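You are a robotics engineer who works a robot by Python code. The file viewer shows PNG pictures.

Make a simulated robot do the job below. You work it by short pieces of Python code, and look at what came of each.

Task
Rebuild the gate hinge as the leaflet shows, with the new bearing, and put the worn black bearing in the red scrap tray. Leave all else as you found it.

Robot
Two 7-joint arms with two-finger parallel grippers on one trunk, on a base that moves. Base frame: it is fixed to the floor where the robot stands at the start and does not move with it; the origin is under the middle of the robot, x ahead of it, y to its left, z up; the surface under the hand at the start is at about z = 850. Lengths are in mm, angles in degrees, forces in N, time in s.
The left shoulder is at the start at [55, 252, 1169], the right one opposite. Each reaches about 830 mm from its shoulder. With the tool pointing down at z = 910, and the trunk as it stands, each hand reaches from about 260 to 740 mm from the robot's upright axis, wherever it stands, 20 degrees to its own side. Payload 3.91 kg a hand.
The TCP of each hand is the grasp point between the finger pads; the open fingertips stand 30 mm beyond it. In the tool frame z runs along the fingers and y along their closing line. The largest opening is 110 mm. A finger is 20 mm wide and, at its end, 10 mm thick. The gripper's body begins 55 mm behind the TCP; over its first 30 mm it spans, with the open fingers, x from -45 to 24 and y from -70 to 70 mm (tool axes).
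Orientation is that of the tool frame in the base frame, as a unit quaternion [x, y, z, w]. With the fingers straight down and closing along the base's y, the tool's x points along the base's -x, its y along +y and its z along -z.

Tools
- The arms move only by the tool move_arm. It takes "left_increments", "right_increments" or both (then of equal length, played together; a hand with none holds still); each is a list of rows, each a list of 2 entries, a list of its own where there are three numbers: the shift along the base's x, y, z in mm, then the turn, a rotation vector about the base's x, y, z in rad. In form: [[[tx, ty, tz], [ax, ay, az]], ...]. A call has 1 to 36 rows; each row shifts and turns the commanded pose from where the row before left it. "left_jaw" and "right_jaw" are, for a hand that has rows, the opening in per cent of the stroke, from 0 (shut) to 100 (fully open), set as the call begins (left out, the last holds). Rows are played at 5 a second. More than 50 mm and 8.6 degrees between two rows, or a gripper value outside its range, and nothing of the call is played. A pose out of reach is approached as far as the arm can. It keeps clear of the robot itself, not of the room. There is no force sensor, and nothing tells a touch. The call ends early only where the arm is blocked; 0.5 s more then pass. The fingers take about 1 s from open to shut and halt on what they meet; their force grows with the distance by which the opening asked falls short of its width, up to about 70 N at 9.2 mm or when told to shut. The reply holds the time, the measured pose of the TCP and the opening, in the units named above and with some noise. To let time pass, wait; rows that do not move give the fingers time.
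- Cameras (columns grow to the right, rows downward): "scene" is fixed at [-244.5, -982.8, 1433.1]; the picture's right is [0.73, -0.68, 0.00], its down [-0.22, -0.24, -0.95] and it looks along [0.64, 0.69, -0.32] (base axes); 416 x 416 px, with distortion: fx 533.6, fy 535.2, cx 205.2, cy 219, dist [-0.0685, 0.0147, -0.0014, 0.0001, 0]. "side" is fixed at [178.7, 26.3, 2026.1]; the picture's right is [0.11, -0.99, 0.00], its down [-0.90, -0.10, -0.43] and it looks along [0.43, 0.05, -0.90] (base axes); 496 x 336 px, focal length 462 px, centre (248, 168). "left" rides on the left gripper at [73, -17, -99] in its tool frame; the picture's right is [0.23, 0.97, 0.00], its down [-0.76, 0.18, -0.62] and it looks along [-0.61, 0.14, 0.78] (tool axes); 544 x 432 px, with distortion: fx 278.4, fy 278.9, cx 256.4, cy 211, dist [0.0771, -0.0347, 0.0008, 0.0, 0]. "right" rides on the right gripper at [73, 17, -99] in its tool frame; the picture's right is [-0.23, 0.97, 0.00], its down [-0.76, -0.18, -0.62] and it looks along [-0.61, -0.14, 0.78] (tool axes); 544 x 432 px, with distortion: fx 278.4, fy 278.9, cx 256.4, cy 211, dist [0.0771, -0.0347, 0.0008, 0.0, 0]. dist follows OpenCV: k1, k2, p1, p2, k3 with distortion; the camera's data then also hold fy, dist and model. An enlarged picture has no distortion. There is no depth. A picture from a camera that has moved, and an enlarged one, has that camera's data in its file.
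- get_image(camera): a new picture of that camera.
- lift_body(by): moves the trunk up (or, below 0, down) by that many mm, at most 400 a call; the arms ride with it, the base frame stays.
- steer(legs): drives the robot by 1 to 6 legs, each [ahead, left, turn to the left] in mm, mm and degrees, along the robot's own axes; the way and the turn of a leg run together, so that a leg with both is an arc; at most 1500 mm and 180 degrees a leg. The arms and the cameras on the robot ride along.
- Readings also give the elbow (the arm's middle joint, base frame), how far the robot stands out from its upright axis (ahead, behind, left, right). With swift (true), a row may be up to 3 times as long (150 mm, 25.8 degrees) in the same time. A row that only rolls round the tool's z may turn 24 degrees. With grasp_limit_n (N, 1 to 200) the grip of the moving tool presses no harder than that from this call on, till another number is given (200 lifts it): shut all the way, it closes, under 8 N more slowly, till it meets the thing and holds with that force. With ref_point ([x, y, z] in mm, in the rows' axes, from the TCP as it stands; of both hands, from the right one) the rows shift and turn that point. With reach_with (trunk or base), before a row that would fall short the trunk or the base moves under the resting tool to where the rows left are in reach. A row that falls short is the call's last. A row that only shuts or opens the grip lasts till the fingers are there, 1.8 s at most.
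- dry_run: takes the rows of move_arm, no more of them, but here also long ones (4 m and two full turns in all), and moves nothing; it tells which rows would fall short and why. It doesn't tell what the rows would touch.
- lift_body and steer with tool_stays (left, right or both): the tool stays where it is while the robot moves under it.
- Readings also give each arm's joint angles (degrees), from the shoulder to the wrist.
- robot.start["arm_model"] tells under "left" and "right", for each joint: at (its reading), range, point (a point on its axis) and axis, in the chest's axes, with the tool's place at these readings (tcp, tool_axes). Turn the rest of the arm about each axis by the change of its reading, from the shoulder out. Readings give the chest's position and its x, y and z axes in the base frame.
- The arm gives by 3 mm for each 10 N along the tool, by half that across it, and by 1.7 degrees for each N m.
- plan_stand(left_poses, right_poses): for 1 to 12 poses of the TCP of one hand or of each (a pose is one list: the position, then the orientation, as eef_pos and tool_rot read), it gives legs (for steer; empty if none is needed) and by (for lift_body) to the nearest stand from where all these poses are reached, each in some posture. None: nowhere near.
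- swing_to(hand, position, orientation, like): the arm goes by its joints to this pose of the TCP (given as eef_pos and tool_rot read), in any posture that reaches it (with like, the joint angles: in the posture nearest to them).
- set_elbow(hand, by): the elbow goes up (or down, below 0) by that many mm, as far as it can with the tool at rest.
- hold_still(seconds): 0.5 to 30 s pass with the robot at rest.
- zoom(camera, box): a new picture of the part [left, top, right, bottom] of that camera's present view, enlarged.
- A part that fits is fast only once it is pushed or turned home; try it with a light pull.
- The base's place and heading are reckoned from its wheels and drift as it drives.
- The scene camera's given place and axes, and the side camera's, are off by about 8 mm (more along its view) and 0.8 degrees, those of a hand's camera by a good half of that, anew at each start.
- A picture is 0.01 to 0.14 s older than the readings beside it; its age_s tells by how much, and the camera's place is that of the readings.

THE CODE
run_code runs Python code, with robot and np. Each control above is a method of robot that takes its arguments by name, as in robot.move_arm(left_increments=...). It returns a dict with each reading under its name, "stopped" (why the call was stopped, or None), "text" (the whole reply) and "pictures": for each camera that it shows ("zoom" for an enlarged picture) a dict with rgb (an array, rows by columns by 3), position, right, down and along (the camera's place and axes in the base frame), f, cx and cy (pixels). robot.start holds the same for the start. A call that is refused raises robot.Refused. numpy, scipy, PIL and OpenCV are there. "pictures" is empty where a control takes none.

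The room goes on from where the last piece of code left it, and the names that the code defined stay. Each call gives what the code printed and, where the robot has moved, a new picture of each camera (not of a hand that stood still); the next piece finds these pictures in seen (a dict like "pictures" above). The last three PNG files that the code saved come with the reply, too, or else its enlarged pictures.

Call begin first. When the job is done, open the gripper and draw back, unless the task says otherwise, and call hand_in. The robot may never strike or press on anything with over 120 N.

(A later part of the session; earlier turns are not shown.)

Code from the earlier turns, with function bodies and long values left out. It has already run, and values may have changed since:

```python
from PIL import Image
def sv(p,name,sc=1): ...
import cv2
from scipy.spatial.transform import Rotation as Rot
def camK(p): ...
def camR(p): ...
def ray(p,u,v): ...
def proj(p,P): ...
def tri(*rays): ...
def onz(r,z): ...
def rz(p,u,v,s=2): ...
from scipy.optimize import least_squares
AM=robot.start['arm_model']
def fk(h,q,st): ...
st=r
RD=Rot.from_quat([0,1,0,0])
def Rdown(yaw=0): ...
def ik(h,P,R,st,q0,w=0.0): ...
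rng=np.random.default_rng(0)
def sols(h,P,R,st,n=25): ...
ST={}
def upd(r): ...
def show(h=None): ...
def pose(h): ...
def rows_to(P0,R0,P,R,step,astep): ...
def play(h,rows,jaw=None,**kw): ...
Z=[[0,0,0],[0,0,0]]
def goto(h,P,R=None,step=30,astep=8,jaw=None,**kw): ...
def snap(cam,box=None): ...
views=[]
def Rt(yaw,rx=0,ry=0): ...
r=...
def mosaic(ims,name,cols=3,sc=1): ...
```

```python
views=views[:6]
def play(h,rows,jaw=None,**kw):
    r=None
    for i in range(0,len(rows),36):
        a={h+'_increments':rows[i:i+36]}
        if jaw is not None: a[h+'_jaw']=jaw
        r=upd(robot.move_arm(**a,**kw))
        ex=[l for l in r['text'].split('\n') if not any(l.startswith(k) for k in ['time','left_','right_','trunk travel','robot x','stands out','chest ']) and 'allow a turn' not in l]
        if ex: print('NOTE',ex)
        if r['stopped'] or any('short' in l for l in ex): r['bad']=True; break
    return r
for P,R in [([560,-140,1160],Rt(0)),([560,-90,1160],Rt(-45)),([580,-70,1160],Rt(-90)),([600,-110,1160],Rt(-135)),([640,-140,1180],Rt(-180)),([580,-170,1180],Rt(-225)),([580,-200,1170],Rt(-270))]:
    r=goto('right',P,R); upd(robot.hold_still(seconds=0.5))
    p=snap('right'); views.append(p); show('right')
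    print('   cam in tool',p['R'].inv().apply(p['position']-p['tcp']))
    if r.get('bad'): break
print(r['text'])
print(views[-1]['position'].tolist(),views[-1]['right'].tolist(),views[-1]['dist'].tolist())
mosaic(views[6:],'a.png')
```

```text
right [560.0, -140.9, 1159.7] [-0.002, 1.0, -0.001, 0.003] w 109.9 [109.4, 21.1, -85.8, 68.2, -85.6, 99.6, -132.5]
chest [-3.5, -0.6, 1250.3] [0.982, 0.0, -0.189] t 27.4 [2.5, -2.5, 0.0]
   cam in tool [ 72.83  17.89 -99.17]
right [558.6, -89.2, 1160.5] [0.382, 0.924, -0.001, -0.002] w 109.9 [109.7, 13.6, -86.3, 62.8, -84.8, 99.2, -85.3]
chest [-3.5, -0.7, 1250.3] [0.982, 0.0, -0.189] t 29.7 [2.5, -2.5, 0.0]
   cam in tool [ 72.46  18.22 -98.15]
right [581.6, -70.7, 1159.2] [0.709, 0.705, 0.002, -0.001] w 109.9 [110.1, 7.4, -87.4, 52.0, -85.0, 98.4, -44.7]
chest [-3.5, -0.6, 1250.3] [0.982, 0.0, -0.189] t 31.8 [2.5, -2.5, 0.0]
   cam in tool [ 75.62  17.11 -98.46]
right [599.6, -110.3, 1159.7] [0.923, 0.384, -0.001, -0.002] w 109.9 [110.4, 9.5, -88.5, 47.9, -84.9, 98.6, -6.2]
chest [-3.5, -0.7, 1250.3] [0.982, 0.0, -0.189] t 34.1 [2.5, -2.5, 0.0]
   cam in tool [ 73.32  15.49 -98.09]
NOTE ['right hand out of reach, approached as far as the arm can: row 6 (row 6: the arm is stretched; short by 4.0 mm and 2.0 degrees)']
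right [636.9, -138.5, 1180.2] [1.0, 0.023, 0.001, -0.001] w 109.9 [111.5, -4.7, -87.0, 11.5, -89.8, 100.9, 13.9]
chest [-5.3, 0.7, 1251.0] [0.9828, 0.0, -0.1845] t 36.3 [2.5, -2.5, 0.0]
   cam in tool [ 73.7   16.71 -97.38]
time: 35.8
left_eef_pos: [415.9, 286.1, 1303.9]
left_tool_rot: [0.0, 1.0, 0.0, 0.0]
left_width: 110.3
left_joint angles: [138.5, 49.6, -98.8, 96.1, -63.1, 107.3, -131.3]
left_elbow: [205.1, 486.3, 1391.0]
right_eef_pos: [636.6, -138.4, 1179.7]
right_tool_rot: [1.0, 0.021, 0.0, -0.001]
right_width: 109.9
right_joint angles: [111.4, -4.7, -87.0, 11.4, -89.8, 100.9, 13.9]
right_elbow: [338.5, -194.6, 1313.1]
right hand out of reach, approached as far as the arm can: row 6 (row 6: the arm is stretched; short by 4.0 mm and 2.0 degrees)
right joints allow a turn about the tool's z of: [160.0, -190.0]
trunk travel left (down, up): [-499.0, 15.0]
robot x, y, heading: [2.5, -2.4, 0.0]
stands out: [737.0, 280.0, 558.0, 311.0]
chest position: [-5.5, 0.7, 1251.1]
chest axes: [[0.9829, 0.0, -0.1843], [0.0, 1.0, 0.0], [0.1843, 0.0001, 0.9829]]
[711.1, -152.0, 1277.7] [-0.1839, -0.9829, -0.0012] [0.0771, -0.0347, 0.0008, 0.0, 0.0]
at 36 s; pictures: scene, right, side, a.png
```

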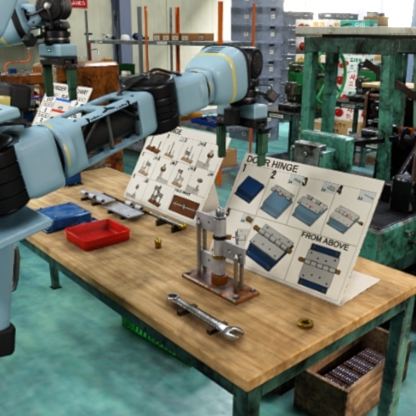

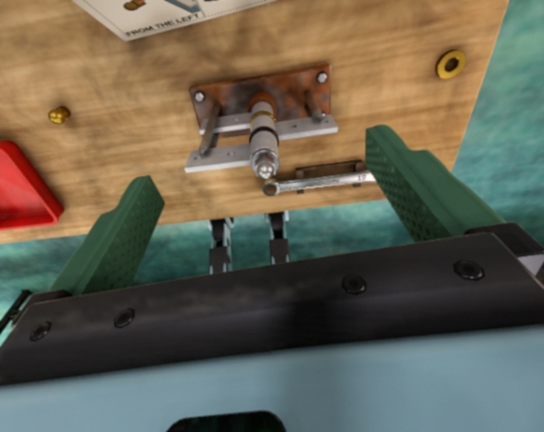

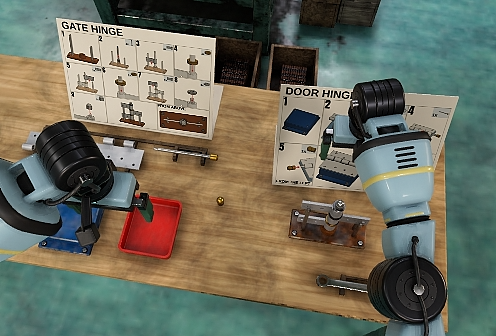

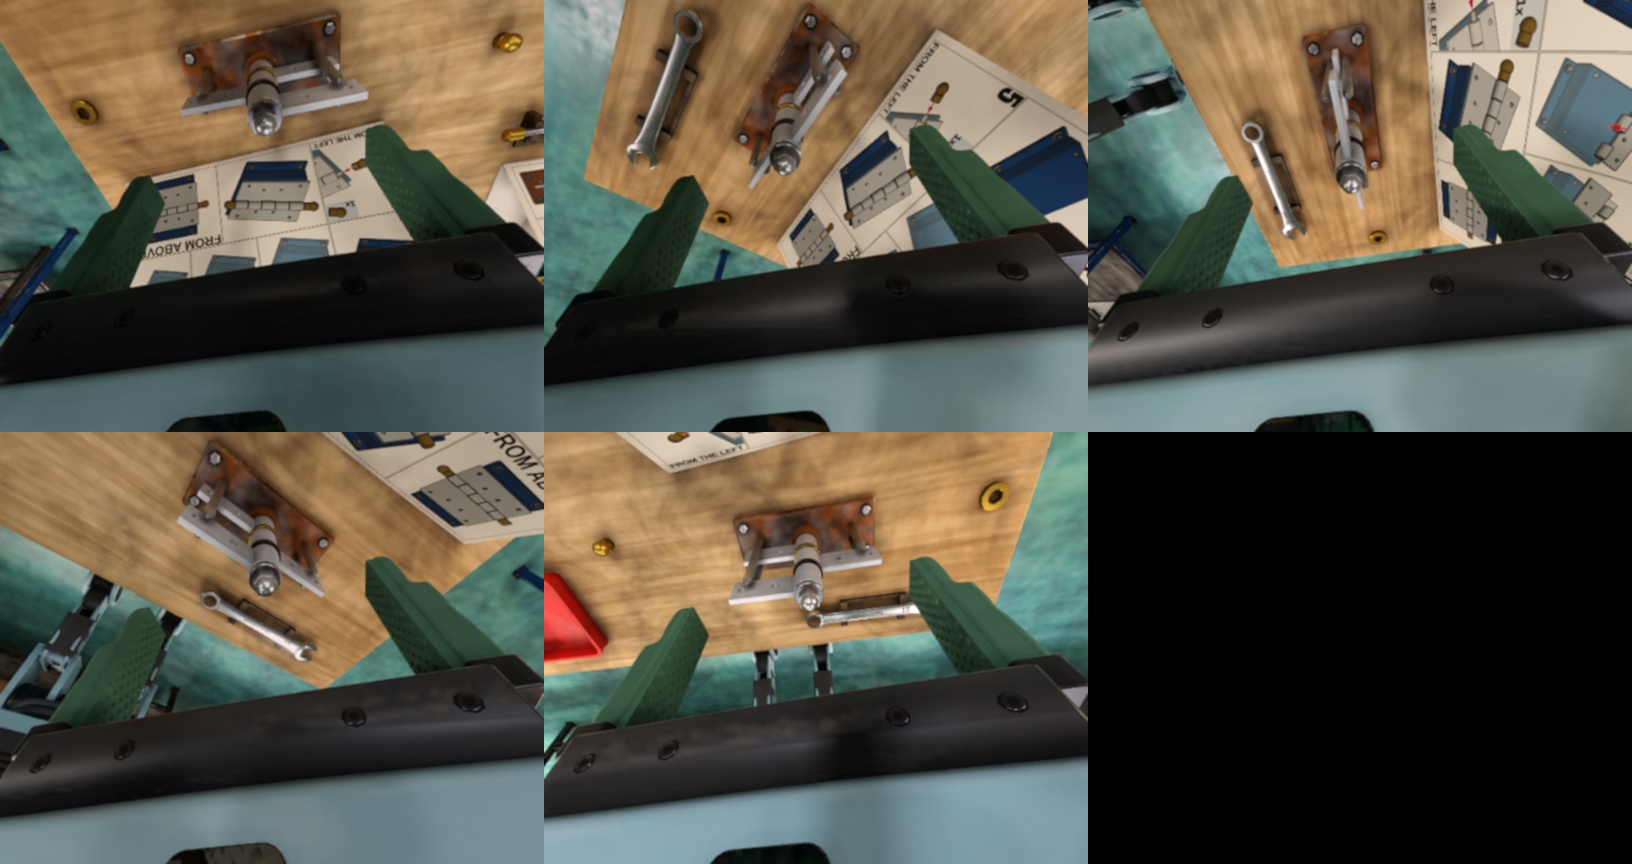

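```python
mask=np.zeros((432,544),np.uint8)
cv2.fillPoly(mask,[np.array([[0,0],[543,0],[543,220],[495,215],[430,143],[385,118],[360,125],[360,170],[400,238],[280,258],[140,275],[170,205],[152,170],[130,175],[50,280],[0,290]],np.int32)],255)
sift=cv2.SIFT_create(nfeatures=3000,contrastThreshold=0.01)
def feats(p,m=mask):
    g=cv2.cvtColor(p['rgb'],cv2.COLOR_RGB2GRAY)
    k,d=sift.detectAndCompute(g,m)
    uv=np.array([x.pt for x in k])-0.25
    K,D=camK(p); x=cv2.undistortPoints(uv.reshape(-1,1,2),K,D).reshape(-1,2)
    x=np.c_[x,np.ones(len(x))]; x/=np.linalg.norm(x,axis=1)[:,None]
    return uv,x,d
F=[feats(p) for p in views]
def orth(M):
    u,s,v=np.linalg.svd(M); return u@v
def epi(Ra,ta,Rb,tb,xa,xb):
    da=xa@Ra.T;db=xb@Rb.T;b=tb-ta;b=b/np.linalg.norm(b)
    na=np.cross(b,da);nb=np.cross(b,db)
    return (na*db).sum(1)/np.sqrt((na**2).sum(1)+(nb**2).sum(1))*278
bf=cv2.BFMatcher()
pairs=[]
for i in range(len(views)):
    for j in range(i+1,len(views)):
        m=[a for a,b in bf.knnMatch(F[i][2],F[j][2],k=2) if a.distance<0.72*b.distance]
        if len(m)<5: continue
        ia=np.array([a.queryIdx for a in m]);ib=np.array([a.trainIdx for a in m])
        e=epi(orth(camR(views[i])),views[i]['position'],orth(camR(views[j])),views[j]['position'],F[i][1][ia],F[j][1][ib])
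        k=np.abs(e)<6
        if k.sum()>=5: pairs.append((i,j,ia[k],ib[k]))
print(len(pairs),sum(len(p[2]) for p in pairs))
Rc=Rot.from_matrix([p['R'].inv().as_matrix()@orth(camR(p)) for p in views]).mean(); print(Rc.as_matrix().T.round(4))
for p in views: print(np.degrees((Rot.from_matrix(orth(camR(p)))*(p['R']*Rc).inv()).as_rotvec()))
tc=np.array([73,17,-99.])
def poses(x,src):
    out=[]
    for p in views:
        if src=='cam': R=orth(camR(p));t=p['position']
        else: R=(p['R']*Rc).as_matrix();t=p['tcp']+p['R'].apply(tc)
        Rtool=R@Rc.as_matrix().T
        out.append((R@Rot.from_rotvec(x[:3]/100).as_matrix(),t+Rtool@x[3:6]))
    return out
def res(x,src):
    P=poses(x,src)
    return np.concatenate([epi(*P[i],*P[j],F[i][1][a],F[j][1][b]) for i,j,a,b in pairs])
for src in['cam','tcp']:
    s=least_squares(res,np.zeros(6),args=(src,),loss='soft_l1',f_scale=0.3)
    print(src,np.degrees(s.x[:3]/100),s.x[3:],np.median(np.abs(res(np.zeros(6),src))),np.median(np.abs(s.fun)))
```

```text
55 6166
[[-0.23  0.97 -0.  ]
 [-0.76 -0.18 -0.62]
 [-0.61 -0.14  0.78]]
[ 0.11 -0.03  0.14]
[-0.01  0.05  0.01]
[-0.02 -0.06 -0.13]
[ 0.01 -0.1   0.16]
[ 0.05 -0.07  0.04]
[-0.12  0.03 -0.07]
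[-0.06  0.01 -0.09]
[-0.03  0.1   0.03]
[-0.03  0.15  0.08]
[-0.08 -0.11 -0.08]
[-0.07 -0.02 -0.11]
cam [-0.38  0.34 -0.02] [1.14 1.25 2.28] 0.5376357050006211 0.27557918938175585
tcp [-0.2   0.63 -0.08] [ 0.87 -1.53 -4.35] 0.5218073097299808 0.2714472058868758
at 36 s; pictures: none, as the robot has not moved
```

```python
from scipy.sparse import lil_matrix
def build_tracks(pairs):
    par={}
    def find(a):
        while par.setdefault(a,a)!=a: par[a]=par[par[a]]; a=par[a]
        return a
    for i,j,a,b in pairs:
        for u,v in zip(a,b): par[find((i,u))]=find((j,v))
    T={}
    for k in list(par): T.setdefault(find(k),[]).append(k)
    return [t for t in T.values() if len(t)>=3 and len({a for a,b in t})==len(t)]
tracks=build_tracks(pairs)
P0=poses(np.array([-0.5,0.8,0,1,0,0]),'cam')
good=[];X0=[]
for t in tracks:
    X,e=tri(*[(P0[i][1],P0[i][0]@F[i][1][k]) for i,k in t])
    if max(e)<4 and 800<X[2]<1130 and 300<X[0]<900: good.append(t);X0.append(X)
X0=np.array(X0);print(len(good))
oi=np.array([i for t in good for i,k in t]);op=np.array([n for n,t in enumerate(good) for _ in t]);ox=np.array([F[i][1][k] for t in good for i,k in t]);ox=ox[:,:2]/ox[:,2:]
nv=len(views);Rcm=Rc.as_matrix()
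Rt_a=Rot.from_matrix([orth(camR(p))@Rcm.T for p in views]);Pt_a=np.array([p['position'] for p in views])-Rt_a.apply(tc)
Rt_b=Rot.concatenate([p['R'] for p in views]);Pt_b=np.array([p['tcp'] for p in views])
def baf(x):
    m=x[:6];v=x[6:6+6*nv].reshape(nv,6);X=x[6+6*nv:].reshape(-1,3)
    Rt_=Rot.from_rotvec(v[:,:3]/300)*Rt_a;Pt=Pt_a+v[:,3:]
    Rcam=(Rt_*Rc*Rot.from_rotvec(m[:3]/300)).as_matrix();t=Pt+Rt_.apply(tc+m[3:])
    c=np.einsum('nij,ni->nj',Rcam[oi],X[op]-t[oi]);e=(c[:,:2]/c[:,2:]-ox)*278/0.3
    n=np.linalg.norm(e,axis=1,keepdims=True)+1e-9; e=e/n*np.sqrt(2*np.log1p(n**2/2))
    pr=np.c_[v[:,:3]/300/np.radians(.08),v[:,3:]/.6,(Rt_*Rt_b.inv()).as_rotvec()/np.radians(.08),(Pt-Pt_b)/.6]
    return np.r_[e.ravel(),pr.ravel(),m[:3]/300/np.radians(.4),m[3:]/3]
def gn(f,x,Sp,it=12):
    from scipy.optimize._numdiff import approx_derivative,group_columns
    import scipy.sparse as sp, scipy.sparse.linalg as sl
    Sp=Sp.tocsr();g=group_columns(Sp);lam=1e-4;r=f(x)
    for k in range(it):
        J=approx_derivative(f,x,sparsity=(Sp,g),method='2-point',abs_step=1e-4);H=(J.T@J).tocsc()
        for _ in range(6):
            dx=-sl.spsolve(H+lam*sp.eye(len(x)),J.T@r);r2=f(x+dx)
            if r2@r2<r@r: x=x+dx;r=r2;lam/=3;break
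            lam*=10
    return x,r,H
N=6+6*nv+3*len(X0);Sp=lil_matrix((2*len(oi)+12*nv+6,N),dtype=int)
for n,(i,k) in enumerate(zip(oi,op)):
    Sp[2*n:2*n+2,:6]=1;Sp[2*n:2*n+2,6+6*i:12+6*i]=1;Sp[2*n:2*n+2,6+6*nv+3*k:9+6*nv+3*k]=1
for i in range(nv): Sp[2*len(oi)+12*i:2*len(oi)+12*i+12,6+6*i:12+6*i]=1
Sp[-6:,:6]=1
x,rr,H=gn(baf,np.r_[np.zeros(6+6*nv),X0.ravel()],Sp,40)
print('mount',np.degrees(x[:3]/300),x[3:6],'sd',np.sqrt(np.diag(np.linalg.inv(H.toarray()))[:6])*[.19,.19,.19,1,1,1])
print(np.median(np.abs(rr[:2*len(oi)]))*.3)
print(rr[2*len(oi):-6].reshape(nv,12)*([.08]*3+[.6]*3+[.08]*3+[.6]*3))
XM=x[6+6*nv:].reshape(-1,3);xba=x
tb=XM[(XM[:,2]<865)&(XM[:,0]<690)];print(len(tb),np.percentile(tb[:,2],[10,50,90]))
zl=snap('right',[110,160,200,231]);zr=snap('right',[345,110,435,181]);mosaic([zl,zr],'a.png',2)
```

```text
626
mount [-0.2   0.46  0.07] [ 0.59 -0.73 -3.13] sd [0.04 0.09 0.11 0.36 0.34 1.57]
0.10312598174070722
[[-0.03 -0.01 -0.04  0.21 -1.16  0.05  0.08 -0.04  0.1   0.03  0.34  0.13]
 [ 0.07  0.01 -0.07 -0.25  0.08 -0.4   0.07  0.06 -0.06 -0.07  1.18 -0.04]
 [-0.02  0.04  0.   -0.02 -0.59  0.35 -0.04 -0.02 -0.13  0.13  0.37  0.52]
 [ 0.02  0.09 -0.04 -0.11 -0.24 -0.05  0.02 -0.    0.12 -0.46 -0.05 -0.26]
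 [-0.08  0.03 -0.06 -0.07 -1.08  1.53 -0.03 -0.04 -0.02 -0.1   0.05 -0.8 ]
 [ 0.03 -0.01  0.03 -0.66 -0.32 -0.15 -0.08  0.02 -0.04  0.37  0.22 -0.03]
 [ 0.03  0.01  0.08 -0.07 -0.15 -0.08 -0.03  0.02 -0.01  0.04  0.53  0.09]
 [-0.01 -0.1   0.04  0.03  0.09 -0.24 -0.04 -0.    0.07  1.13  0.53 -1.13]
 [-0.04 -0.11  0.03 -0.14 -1.61  0.17 -0.07  0.04  0.12 -0.16  0.93 -0.28]
 [ 0.07  0.05  0.04  0.69 -0.51  0.85 -0.01 -0.06 -0.05 -0.03  0.74 -0.11]
 [ 0.07  0.02  0.01 -0.59  0.17  0.79  0.    0.   -0.1   0.17  0.53 -0.87]]
288 [848.29 851.15 857.69]
at 36 s; pictures: a.png
```

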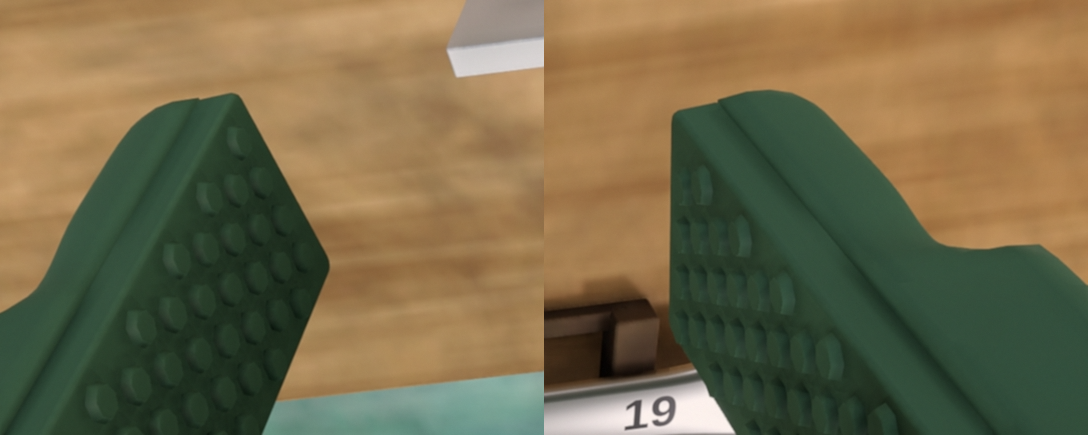

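```python
MR=Rc*Rot.from_rotvec(xba[:3]/300); MT=tc+xba[3:6]
def toolcam(p,MR_=None,MT_=None):
    R=(MR if MR_ is None else MR_).as_matrix(); q=dict(p); q.update(position=(MT if MT_ is None else MT_),right=R[:,0],down=R[:,1],along=R[:,2]); return q
print(proj(toolcam(zl),[[10,-55,30],[-10,-55,30]]),proj(toolcam(zr),[[10,55,30],[-10,55,30]]))
for z,u,v,y in[(zl,235,93,-55),(zl,330,266,-55),(zr,128,112,55),(zr,128,330,55)]:
    o,d=ray(toolcam(z),u,v); print(o+d*(y-o[1])/d[1], o+d*(30-o[2])/d[2])
goto('right',[590,-140,1160],Rt(-180))
r=upd(robot.move_arm(right_increments=[Z],right_jaw=0)); upd(robot.hold_still(seconds=.5)); show('right')
zc=snap('right',[212,130,302,201]); 
r=upd(robot.move_arm(right_increments=[Z],right_jaw=25)); upd(robot.hold_still(seconds=.5)); show('right')
zd=snap('right',[212,130,302,201]); 
mosaic([zc,zd],'a.png',2)
print(proj(toolcam(zc),[[10,0,30],[-10,0,30]]))
```

```text
[[251.22  66.56]
 [345.62 244.15]] [[104.74  94.4 ]
 [103.62 313.57]]
[ 10.16 -55.    25.31] [  7.83 -57.62  30.  ]
[ -9.13 -55.    25.44] [-12.09 -57.55  30.  ]
[11.03 55.   24.08] [ 8.09 56.82 30.  ]
[-7.77 55.   23.29] [-12.13  57.07  30.  ]
right [589.8, -140.1, 1158.0] [1.0, -0.002, -0.001, 0.002] w 0.0 [110.0, 15.8, -88.7, 55.7, -84.8, 98.4, 40.7]
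chest [-5.3, 0.6, 1251.1] [0.9829, 0.0, -0.1841] t 39.4 [2.5, -2.5, 0.0]
right [589.8, -140.1, 1158.0] [1.0, -0.002, -0.001, 0.002] w 28.1 [110.0, 15.8, -88.7, 55.7, -84.8, 98.4, 40.7]
chest [-5.3, 0.6, 1251.1] [0.9829, 0.0, -0.1841] t 40.4 [2.5, -2.5, 0.0]
[[237.91 122.45]
 [288.46 315.11]]
at 40 s; pictures: scene, right, side, a.png
```

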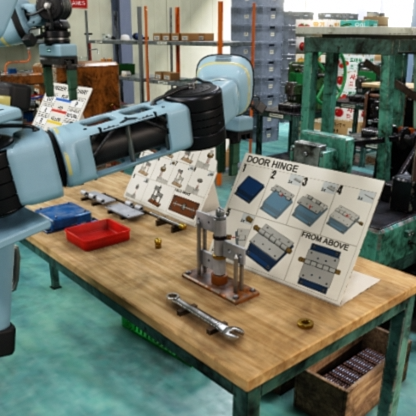

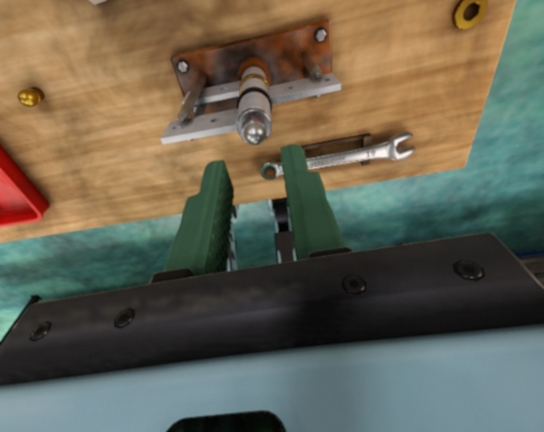

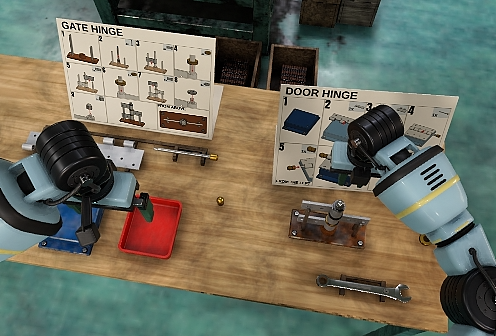

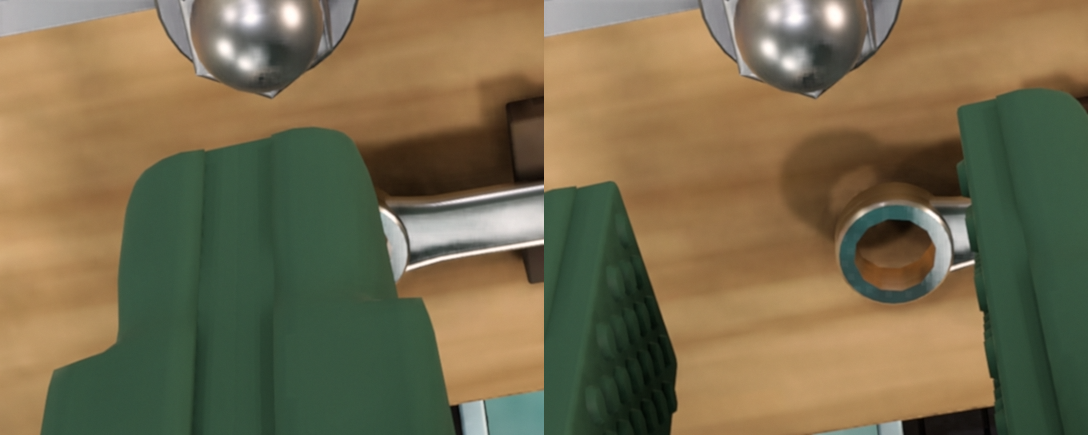

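```python
def sh(r,dy): return (r[0]+np.array([0,dy,0]),r[1])
print('L front',tri(sh(ray(toolcam(zl),235,93),109.9/2),sh(ray(toolcam(zd),72,181),28.1/2)))
print('L back',tri(sh(ray(toolcam(zl),330,266),109.9/2),sh(ray(toolcam(zd),134,368),28.1/2)))
print('R front',tri(sh(ray(toolcam(zr),128,111),-109.9/2),sh(ray(toolcam(zd),413,108),-28.1/2)))
def cal(p):
    # calibrated pose, both readings averaged
    Ra=Rot.from_matrix(orth(camR(p))@Rc.as_matrix().T);Pa=p['position']-Ra.apply(tc)
    R=Rot.concatenate([Ra,p['R']]).mean();P=(Pa+p['tcp'])/2
    return withpose(p,P,R)
def withpose(p,P,R):
    M=(R*MR).as_matrix();q=dict(p);q.update(position=P+R.apply(MT),right=M[:,0],down=M[:,1],along=M[:,2],P=P,Rq=R);return q
def zoom_at(cam,X,w=90):
    p=snap(cam); pc=cal(p) if cam=='right' else p
    u,v=proj(pc,X);H,W=p['rgb'].shape[:2];h=w*H/W
    u=np.clip(u,w/2,W-w/2);v=np.clip(v,h/2,H-h/2)
    z=snap(cam,[u-w/2,v-h/2,u+w/2,v+h/2]); return cal(z) if cam=='right' else z
upd(robot.move_arm(right_increments=[Z],right_jaw=100))
NUT=np.array([581,-139,1042.])
cv=[]
for yaw in [-180,-270,-90,0]:
    R=Rt(yaw); P=NUT+np.array([0,0,75])+R.apply([30,0,0])
    r=goto('right',P,R); upd(robot.hold_still(seconds=.5)); show('right')
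    cv.append(zoom_at('right',NUT-[0,0,10],110))
    if r.get('bad'): break
mosaic(cv,'a.png',2,1.5)
```

```text
L front (array([ 9.84, -0.43, 25.99]), [0.014013973332769035, 0.014013973332759522])
L back (array([-9.88, -0.59, 26.32]), [0.15105897846192645, 0.1510589784619147])
R front (array([ 9.8 ,  0.8 , 26.48]), [0.1093911923685431, 0.10939119236854772])
right [610.8, -139.3, 1118.5] [1.0, -0.003, -0.001, 0.001] w 109.9 [106.4, 12.2, -90.0, 47.8, -86.7, 94.9, 36.0]
chest [-5.4, 0.6, 1251.1] [0.9829, 0.0, -0.1839] t 43.1 [2.5, -2.5, 0.0]
right [582.1, -168.4, 1117.3] [0.711, -0.703, 0.001, 0.0] w 109.9 [106.9, 22.1, -90.5, 63.8, -85.8, 94.3, 131.4]
chest [-5.3, 0.6, 1251.1] [0.9829, 0.0, -0.184] t 46.3 [2.5, -2.5, 0.0]
right [580.3, -108.1, 1117.0] [0.709, 0.706, 0.0, 0.003] w 109.9 [105.3, 14.2, -87.2, 59.4, -88.4, 95.6, -44.3]
chest [-5.3, 0.6, 1251.1] [0.9829, 0.0, -0.1841] t 52.0 [2.5, -2.5, 0.0]
right [552.2, -140.5, 1116.9] [0.0, 1.0, 0.001, -0.002] w 109.9 [104.3, 22.8, -85.4, 72.2, -88.2, 96.8, -130.4]
chest [-5.3, 0.6, 1251.1] [0.9829, 0.0, -0.1841] t 55.5 [2.5, -2.5, 0.0]
at 55 s; pictures: scene, right, side, a.png
```

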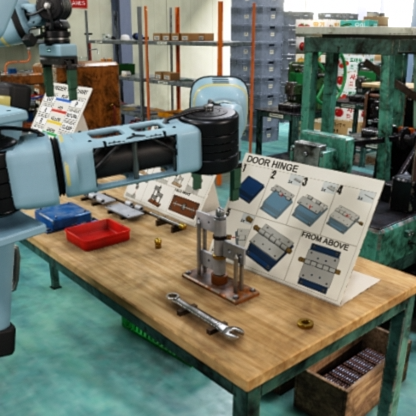

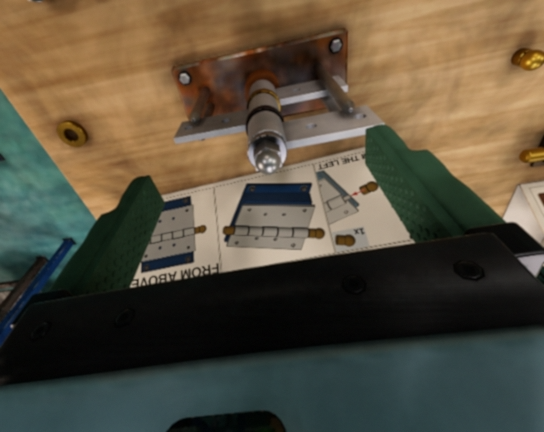

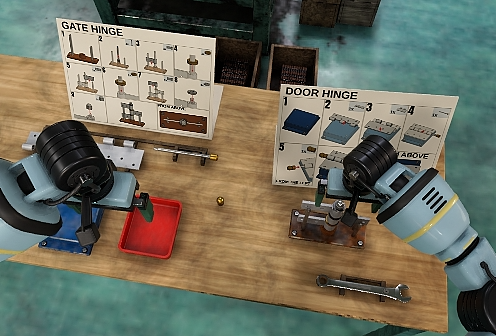

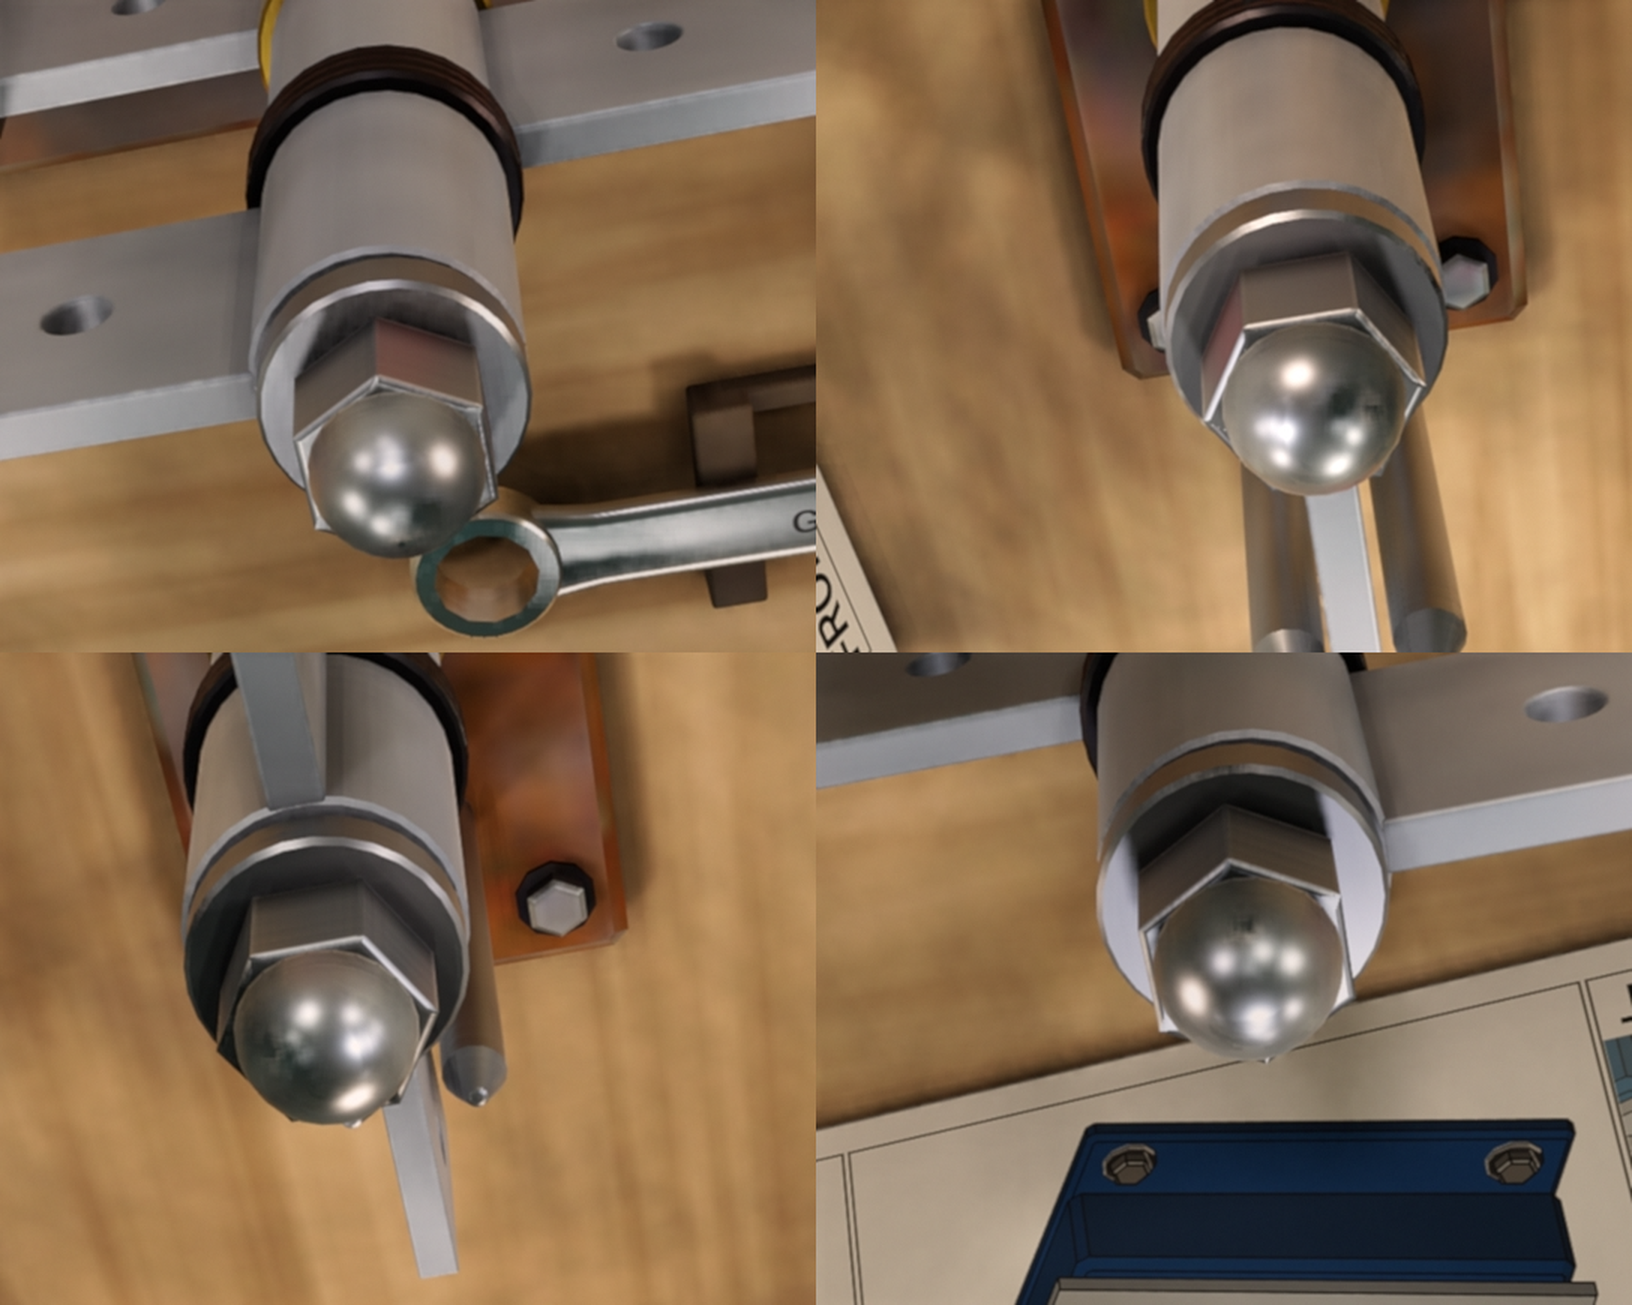

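```python
MT=MT+np.array([0,0,3.6]); XM=XM-[0,0,3.6]
cv=[cal(p) for p in cv]
def mo(u,v,cols=2,sc=1.5,W=544,H=435):
    u=(u+.5)/sc-.5;v=(v+.5)/sc-.5
    return int(v//H)*cols+int(u//W),u%W,v%H
print(cv[0]['rgb'].shape)
tops=[(378,377),(481,405),(496,497),(316,529),(295,433),(1243,326),(1358,311),(1425,385),(1383,473),(1204,421),(251,959),(361,937),(437,1010),(400,1102),(217,1050),(1229,860),(1338,897),(1353,998),(1161,1030),(1140,928)]
bots=[(377,319),(477,345),(297,375),(1241,268),(1350,254),(253,900),(358,880),(1226,803),(1329,838),(1140,870)]
def hexres(x,per=False):
    out=[]
    for pts,z in[(tops,x[2]),(bots,x[3])]:
        a=np.radians(x[5]+60*np.arange(6));V=np.c_[x[0]+x[4]*np.cos(a),x[1]+x[4]*np.sin(a),np.full(6,z)]
        for u,v in pts:
            k,u,v=mo(u,v);d=proj(cv[k],V)-[u,v];out.append(d[np.argmin((d**2).sum(1))])
    return np.array(out).ravel()
s=least_squares(hexres,[581,-139,1040,1028,11,0]);print(s.x,np.abs(s.fun).mean());print(s.fun.reshape(-1,2)[:20].T)
```

```text
(435, 544, 3)
[ 572.96 -135.83 1043.64 1031.95   10.78   -2.81] 1.5497247434350796
[[-2.35 -2.17 -2.19 -2.93 -2.77  2.09  0.91 -0.1  -2.74  0.51 -0.9   0.93 -1.69 -3.23 -1.11 -1.75 -1.53 -2.36 -3.15 -2.68]
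 [-2.27  0.15 -1.05 -3.31  1.74  1.25 -0.06  1.52  1.41 -1.07 -0.46  1.53  3.41  1.53  0.76 -0.68 -1.01 -0.55 -1.35  0.21]]
at 55 s; pictures: none, as the robot has not moved
```

```python
AX=np.array([573.0,-135.8])
CMD={}
def yaw_of(R,near=0):
    x=R.apply([-1,0,0]);a=np.degrees(np.arctan2(x[1],x[0]));return a+360*np.round((near-a)/360)
def est(h='right'):
    p=cal(snap(h));return p['P'],p['Rq']
CMD['right']=[np.array([551.6,-139.6,1117.0]),Rt(0)]
def mv(h,P=None,R=None,step=25,astep=8,jaw=None,settle=1,**kw):
    P0,R0=CMD[h]; P=P0 if P is None else np.array(P,float); R=R0 if R is None else R
    r=play(h,rows_to(P0,R0,P,R,step,astep)+[Z]*settle,jaw,**kw)
    CMD[h]=list(pose(h)) if r.get('bad') else [P,R]
    return r
def spin(h,deg,dz=0,astep=20,jaw=None,settle=1,**kw):
    n=int(max(1,np.ceil(abs(deg)/astep)))
    r=play(h,[[[0,0,float(dz/n)],[0,0,float(np.radians(deg)/n)]]]*n+[Z]*settle,jaw,**kw)
    CMD[h]=list(pose(h)) if r.get('bad') else [CMD[h][0]+[0,0,dz],Rot.from_euler('z',deg,degrees=True)*CMD[h][1]]
    return r
def jaw(h,pc,n=1,**kw):
    return play(h,[Z]*n,pc,**kw)
def err(h='right'):
    P,R=est(h) if h=='right' else pose(h); return np.r_[P-CMD[h][0],np.degrees((R*CMD[h][1].inv()).as_rotvec())]
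E=[]
mv('right',[*AX,1110],jaw=40); E.append(err())
for d in[-60,-60,-60,-60,-62.8]:
    spin('right',d); E.append(err())
show('right');print(np.array(E),np.mean(E,0))
```

```text
right [574.6, -136.3, 1109.4] [-0.477, 0.879, 0.001, 0.0] w 44.4 [106.7, 19.4, -90.8, 64.8, -85.3, 93.4, 168.6]
chest [-3.9, -0.2, 1250.6] [0.9822, 0.0, -0.1879] t 61.7 [2.5, -2.5, 0.0]
[[-1.37 -1.12 -0.05 -0.05  0.32 -0.03]
 [ 1.74 -0.03 -0.62  0.07  0.24 -0.2 ]
 [ 1.2   0.09 -0.49  0.14  0.   -0.13]
 [ 0.86 -0.02 -1.    0.12 -0.07  0.12]
 [ 1.48  0.26 -0.75 -0.03 -0.33 -0.16]
 [ 0.91  0.   -0.91  0.12  0.05 -0.26]] [ 0.8  -0.14 -0.64  0.06  0.03 -0.11]
at 62 s; pictures: scene, right, side
```

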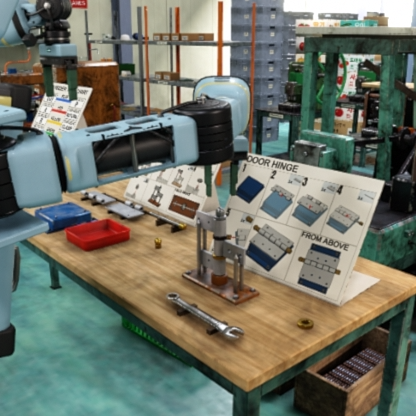

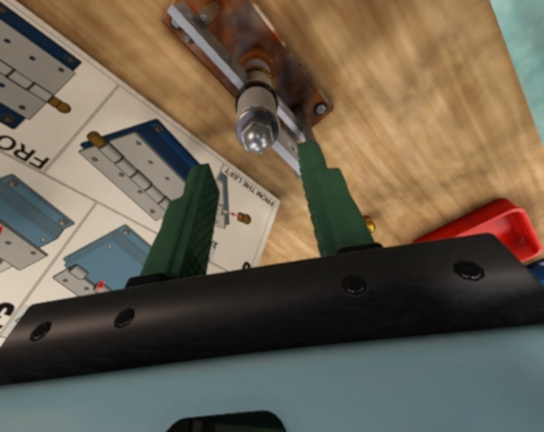

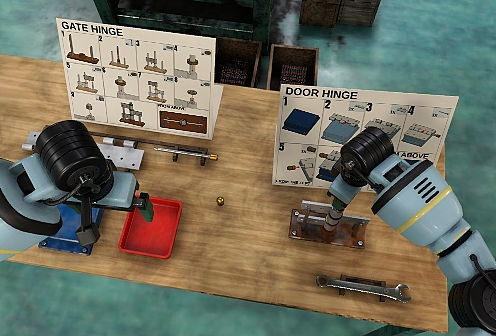

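```python
from PIL import ImageDraw
CMD['right'][0]=CMD['right'][0]+[1.1,0,-0.7]
def circ(c,r,n=72,R=None):
    a=np.linspace(0,2*np.pi,n+1);d=np.c_[r*np.cos(a),r*np.sin(a),0*a]
    return np.array(c,float)+(d if R is None else R.apply(d))
def hexa(c,r,ang):
    a=np.radians(ang+60*np.arange(7));return np.array(c,float)+np.c_[r*np.cos(a),r*np.sin(a),0*a]
def draw(p,curves,sc=2,cols=['red','lime','cyan','yellow','magenta','white']):
    im=Image.fromarray(p['rgb']).resize((int(p['rgb'].shape[1]*sc),int(p['rgb'].shape[0]*sc)),Image.LANCZOS);d=ImageDraw.Draw(im)
    for k,c in enumerate(curves):
        uv=(np.atleast_2d(proj(p,c))+.5)*sc-.5
        d.line([tuple(x) for x in uv],fill=cols[k%len(cols)],width=1)
    return np.array(im)
mv('right',[*AX,1064],step=12,settle=2); print(err()); show('right')
TIP=[202,100,322,195]
BOX=[198,105,318,200]
z=cal(snap('right',BOX))
sv(draw(toolcam(z),[hexa([0,0,1064-1043.6],10.78,0),circ([0,0,32],15)]),'a.png')
s1=zoom_at('scene',[581,-139,1045],69); sv(s1,'b.png',2)
```

```text
[-0.74 -0.32  1.3   0.05  0.02 -0.07]
right [571.9, -135.9, 1065.5] [-0.478, 0.878, 0.001, 0.0] w 44.4 [102.9, 20.0, -92.2, 66.4, -87.5, 89.4, 169.1]
chest [-4.0, -0.2, 1250.6] [0.9822, 0.0, -0.1878] t 63.0 [2.5, -2.5, 0.0]
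at 63 s; pictures: scene, right, side, a.png, b.png
```

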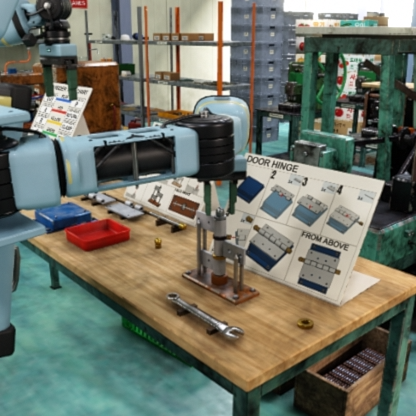

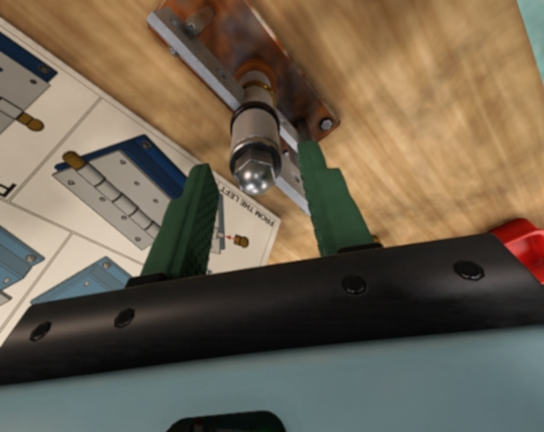

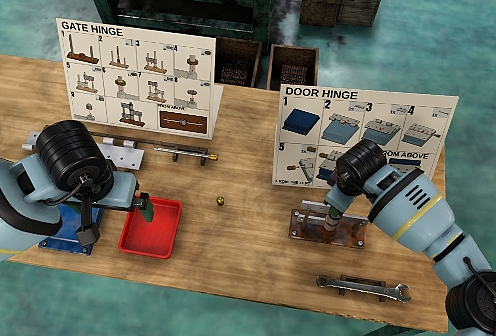

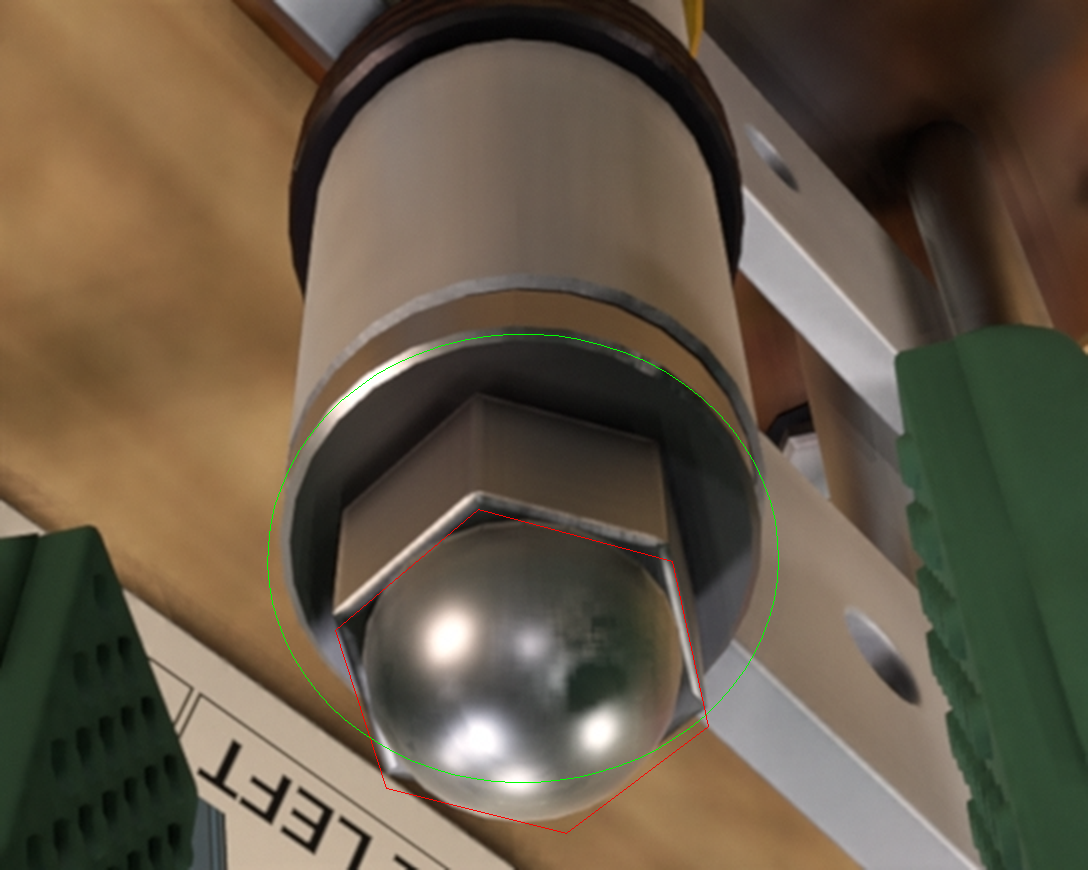

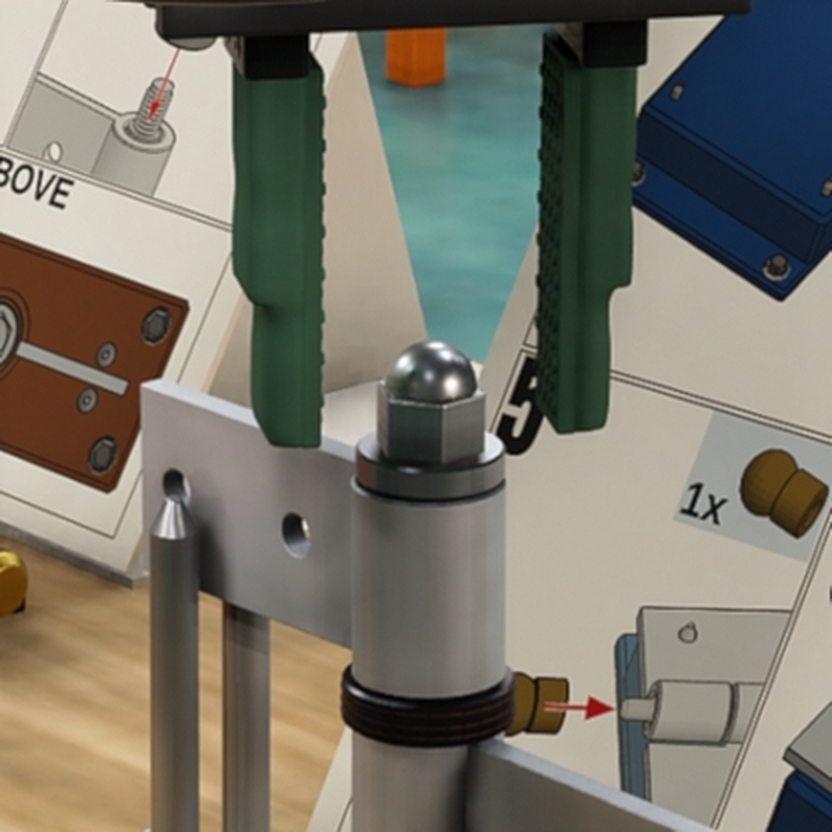

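```python
mv('right',[*AX,1063],step=12)
jaw('right',0,2); show('right'); print(err())
ims=[snap('right',BOX)]
for k in range(3):
    r=spin('right',8,dz=0.03,astep=4,settle=2); print(ST['right_width'],err(),ST['right_joint angles'][6])
    ims.append(snap('right',BOX))
    if ST['right_width']>19.5 or r.get('bad'): break
mosaic(ims,'a.png',2)
```

```text
right [573.4, -136.6, 1064.5] [-0.478, 0.878, 0.002, 0.0] w 18.0 [102.8, 20.0, -92.2, 66.4, -87.5, 89.3, 169.1]
chest [-3.8, -0.2, 1250.6] [0.9822, 0.0, -0.188] t 64.5 [2.5, -2.5, 0.0]
[ 0.13 -0.4   1.09  0.13  0.09 -0.07]
18.0 [ 0.38 -0.51  1.42  0.17  0.15 -0.43] 161.4
18.0 [ 0.26 -0.44  2.25  0.05  0.1  -0.26] 153.3
18.0 [ 0.15 -0.76  0.89  0.06  0.16 -0.3 ] 145.3
at 67 s; pictures: scene, right, side, a.png
```

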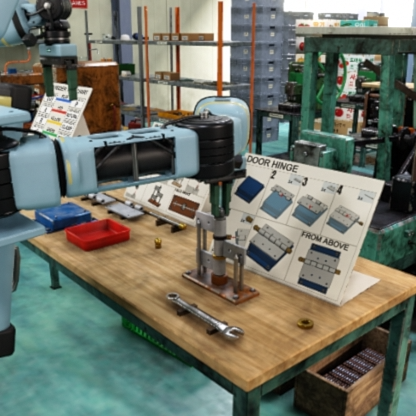

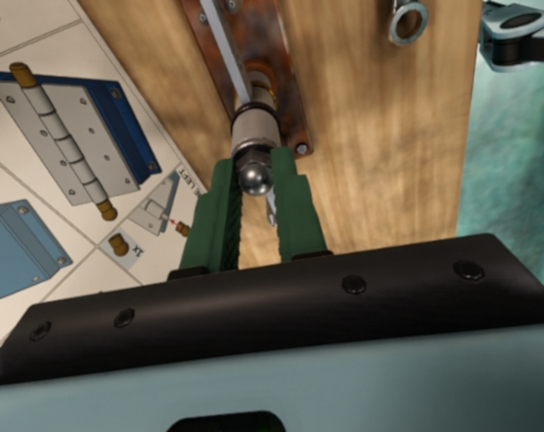

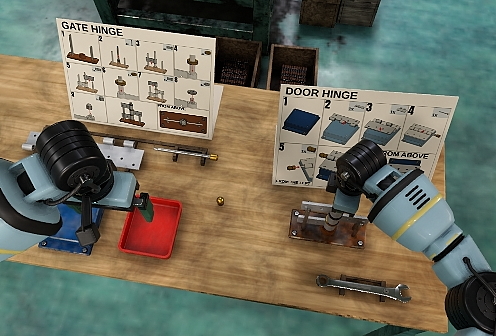

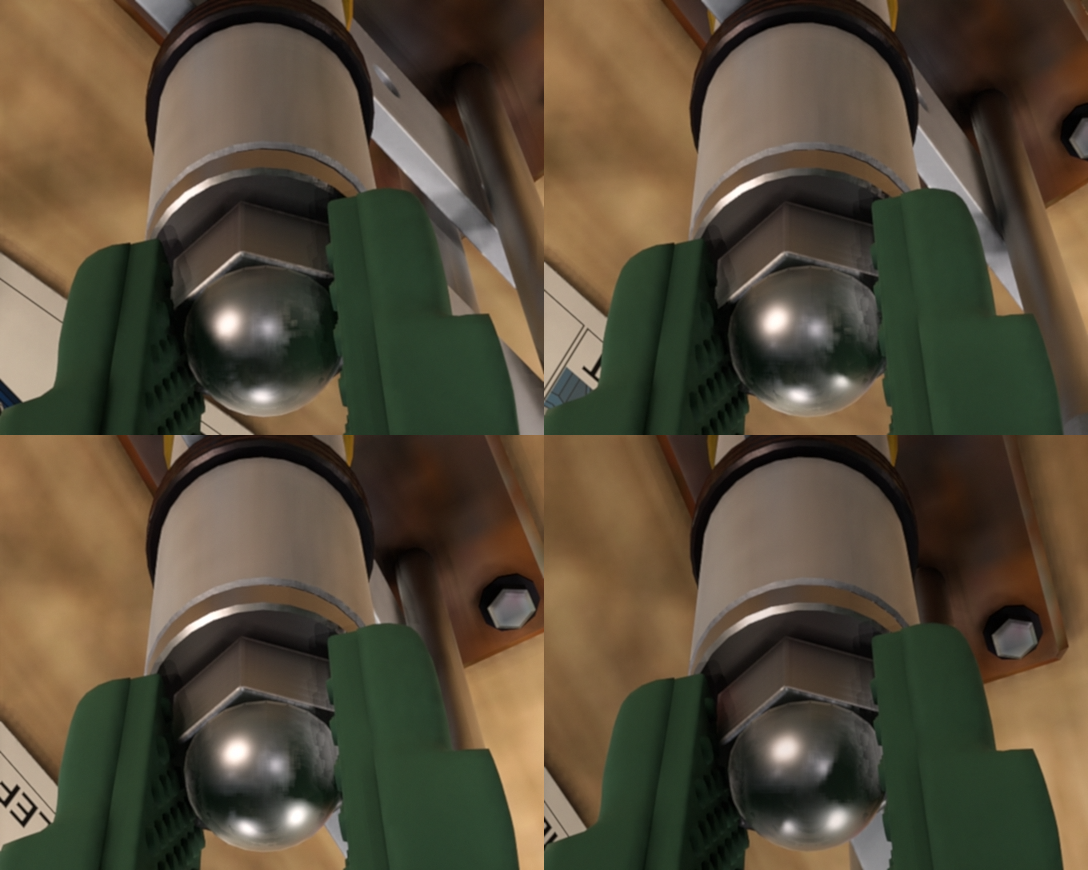

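```python
SB=[185,178,254,247]
s0=snap('scene',SB)
ims=[];sims=[s0]
for d in [96,90,90]:
    r=spin('right',d,dz=1.75*d/360,astep=16,settle=1); print(ST['right_width'],err(),ST['right_joint angles'][6])
    ims.append(snap('right',BOX)); sims.append(snap('scene',SB))
    if r.get('bad'): break
TURN=300
mosaic(ims,'a.png',3); mosaic(sims,'b.png',2,1.5)
```

```text
18.0 [ 0.36  1.    0.93 -0.18 -0.03  0.02] 49.2
18.0 [-1.6   0.21  1.19  0.14 -0.2   0.12] -40.7
18.0 [-1.18  0.44  1.16  0.06  0.03 -0.06] -130.7
at 72 s; pictures: scene, right, side, a.png, b.png
```

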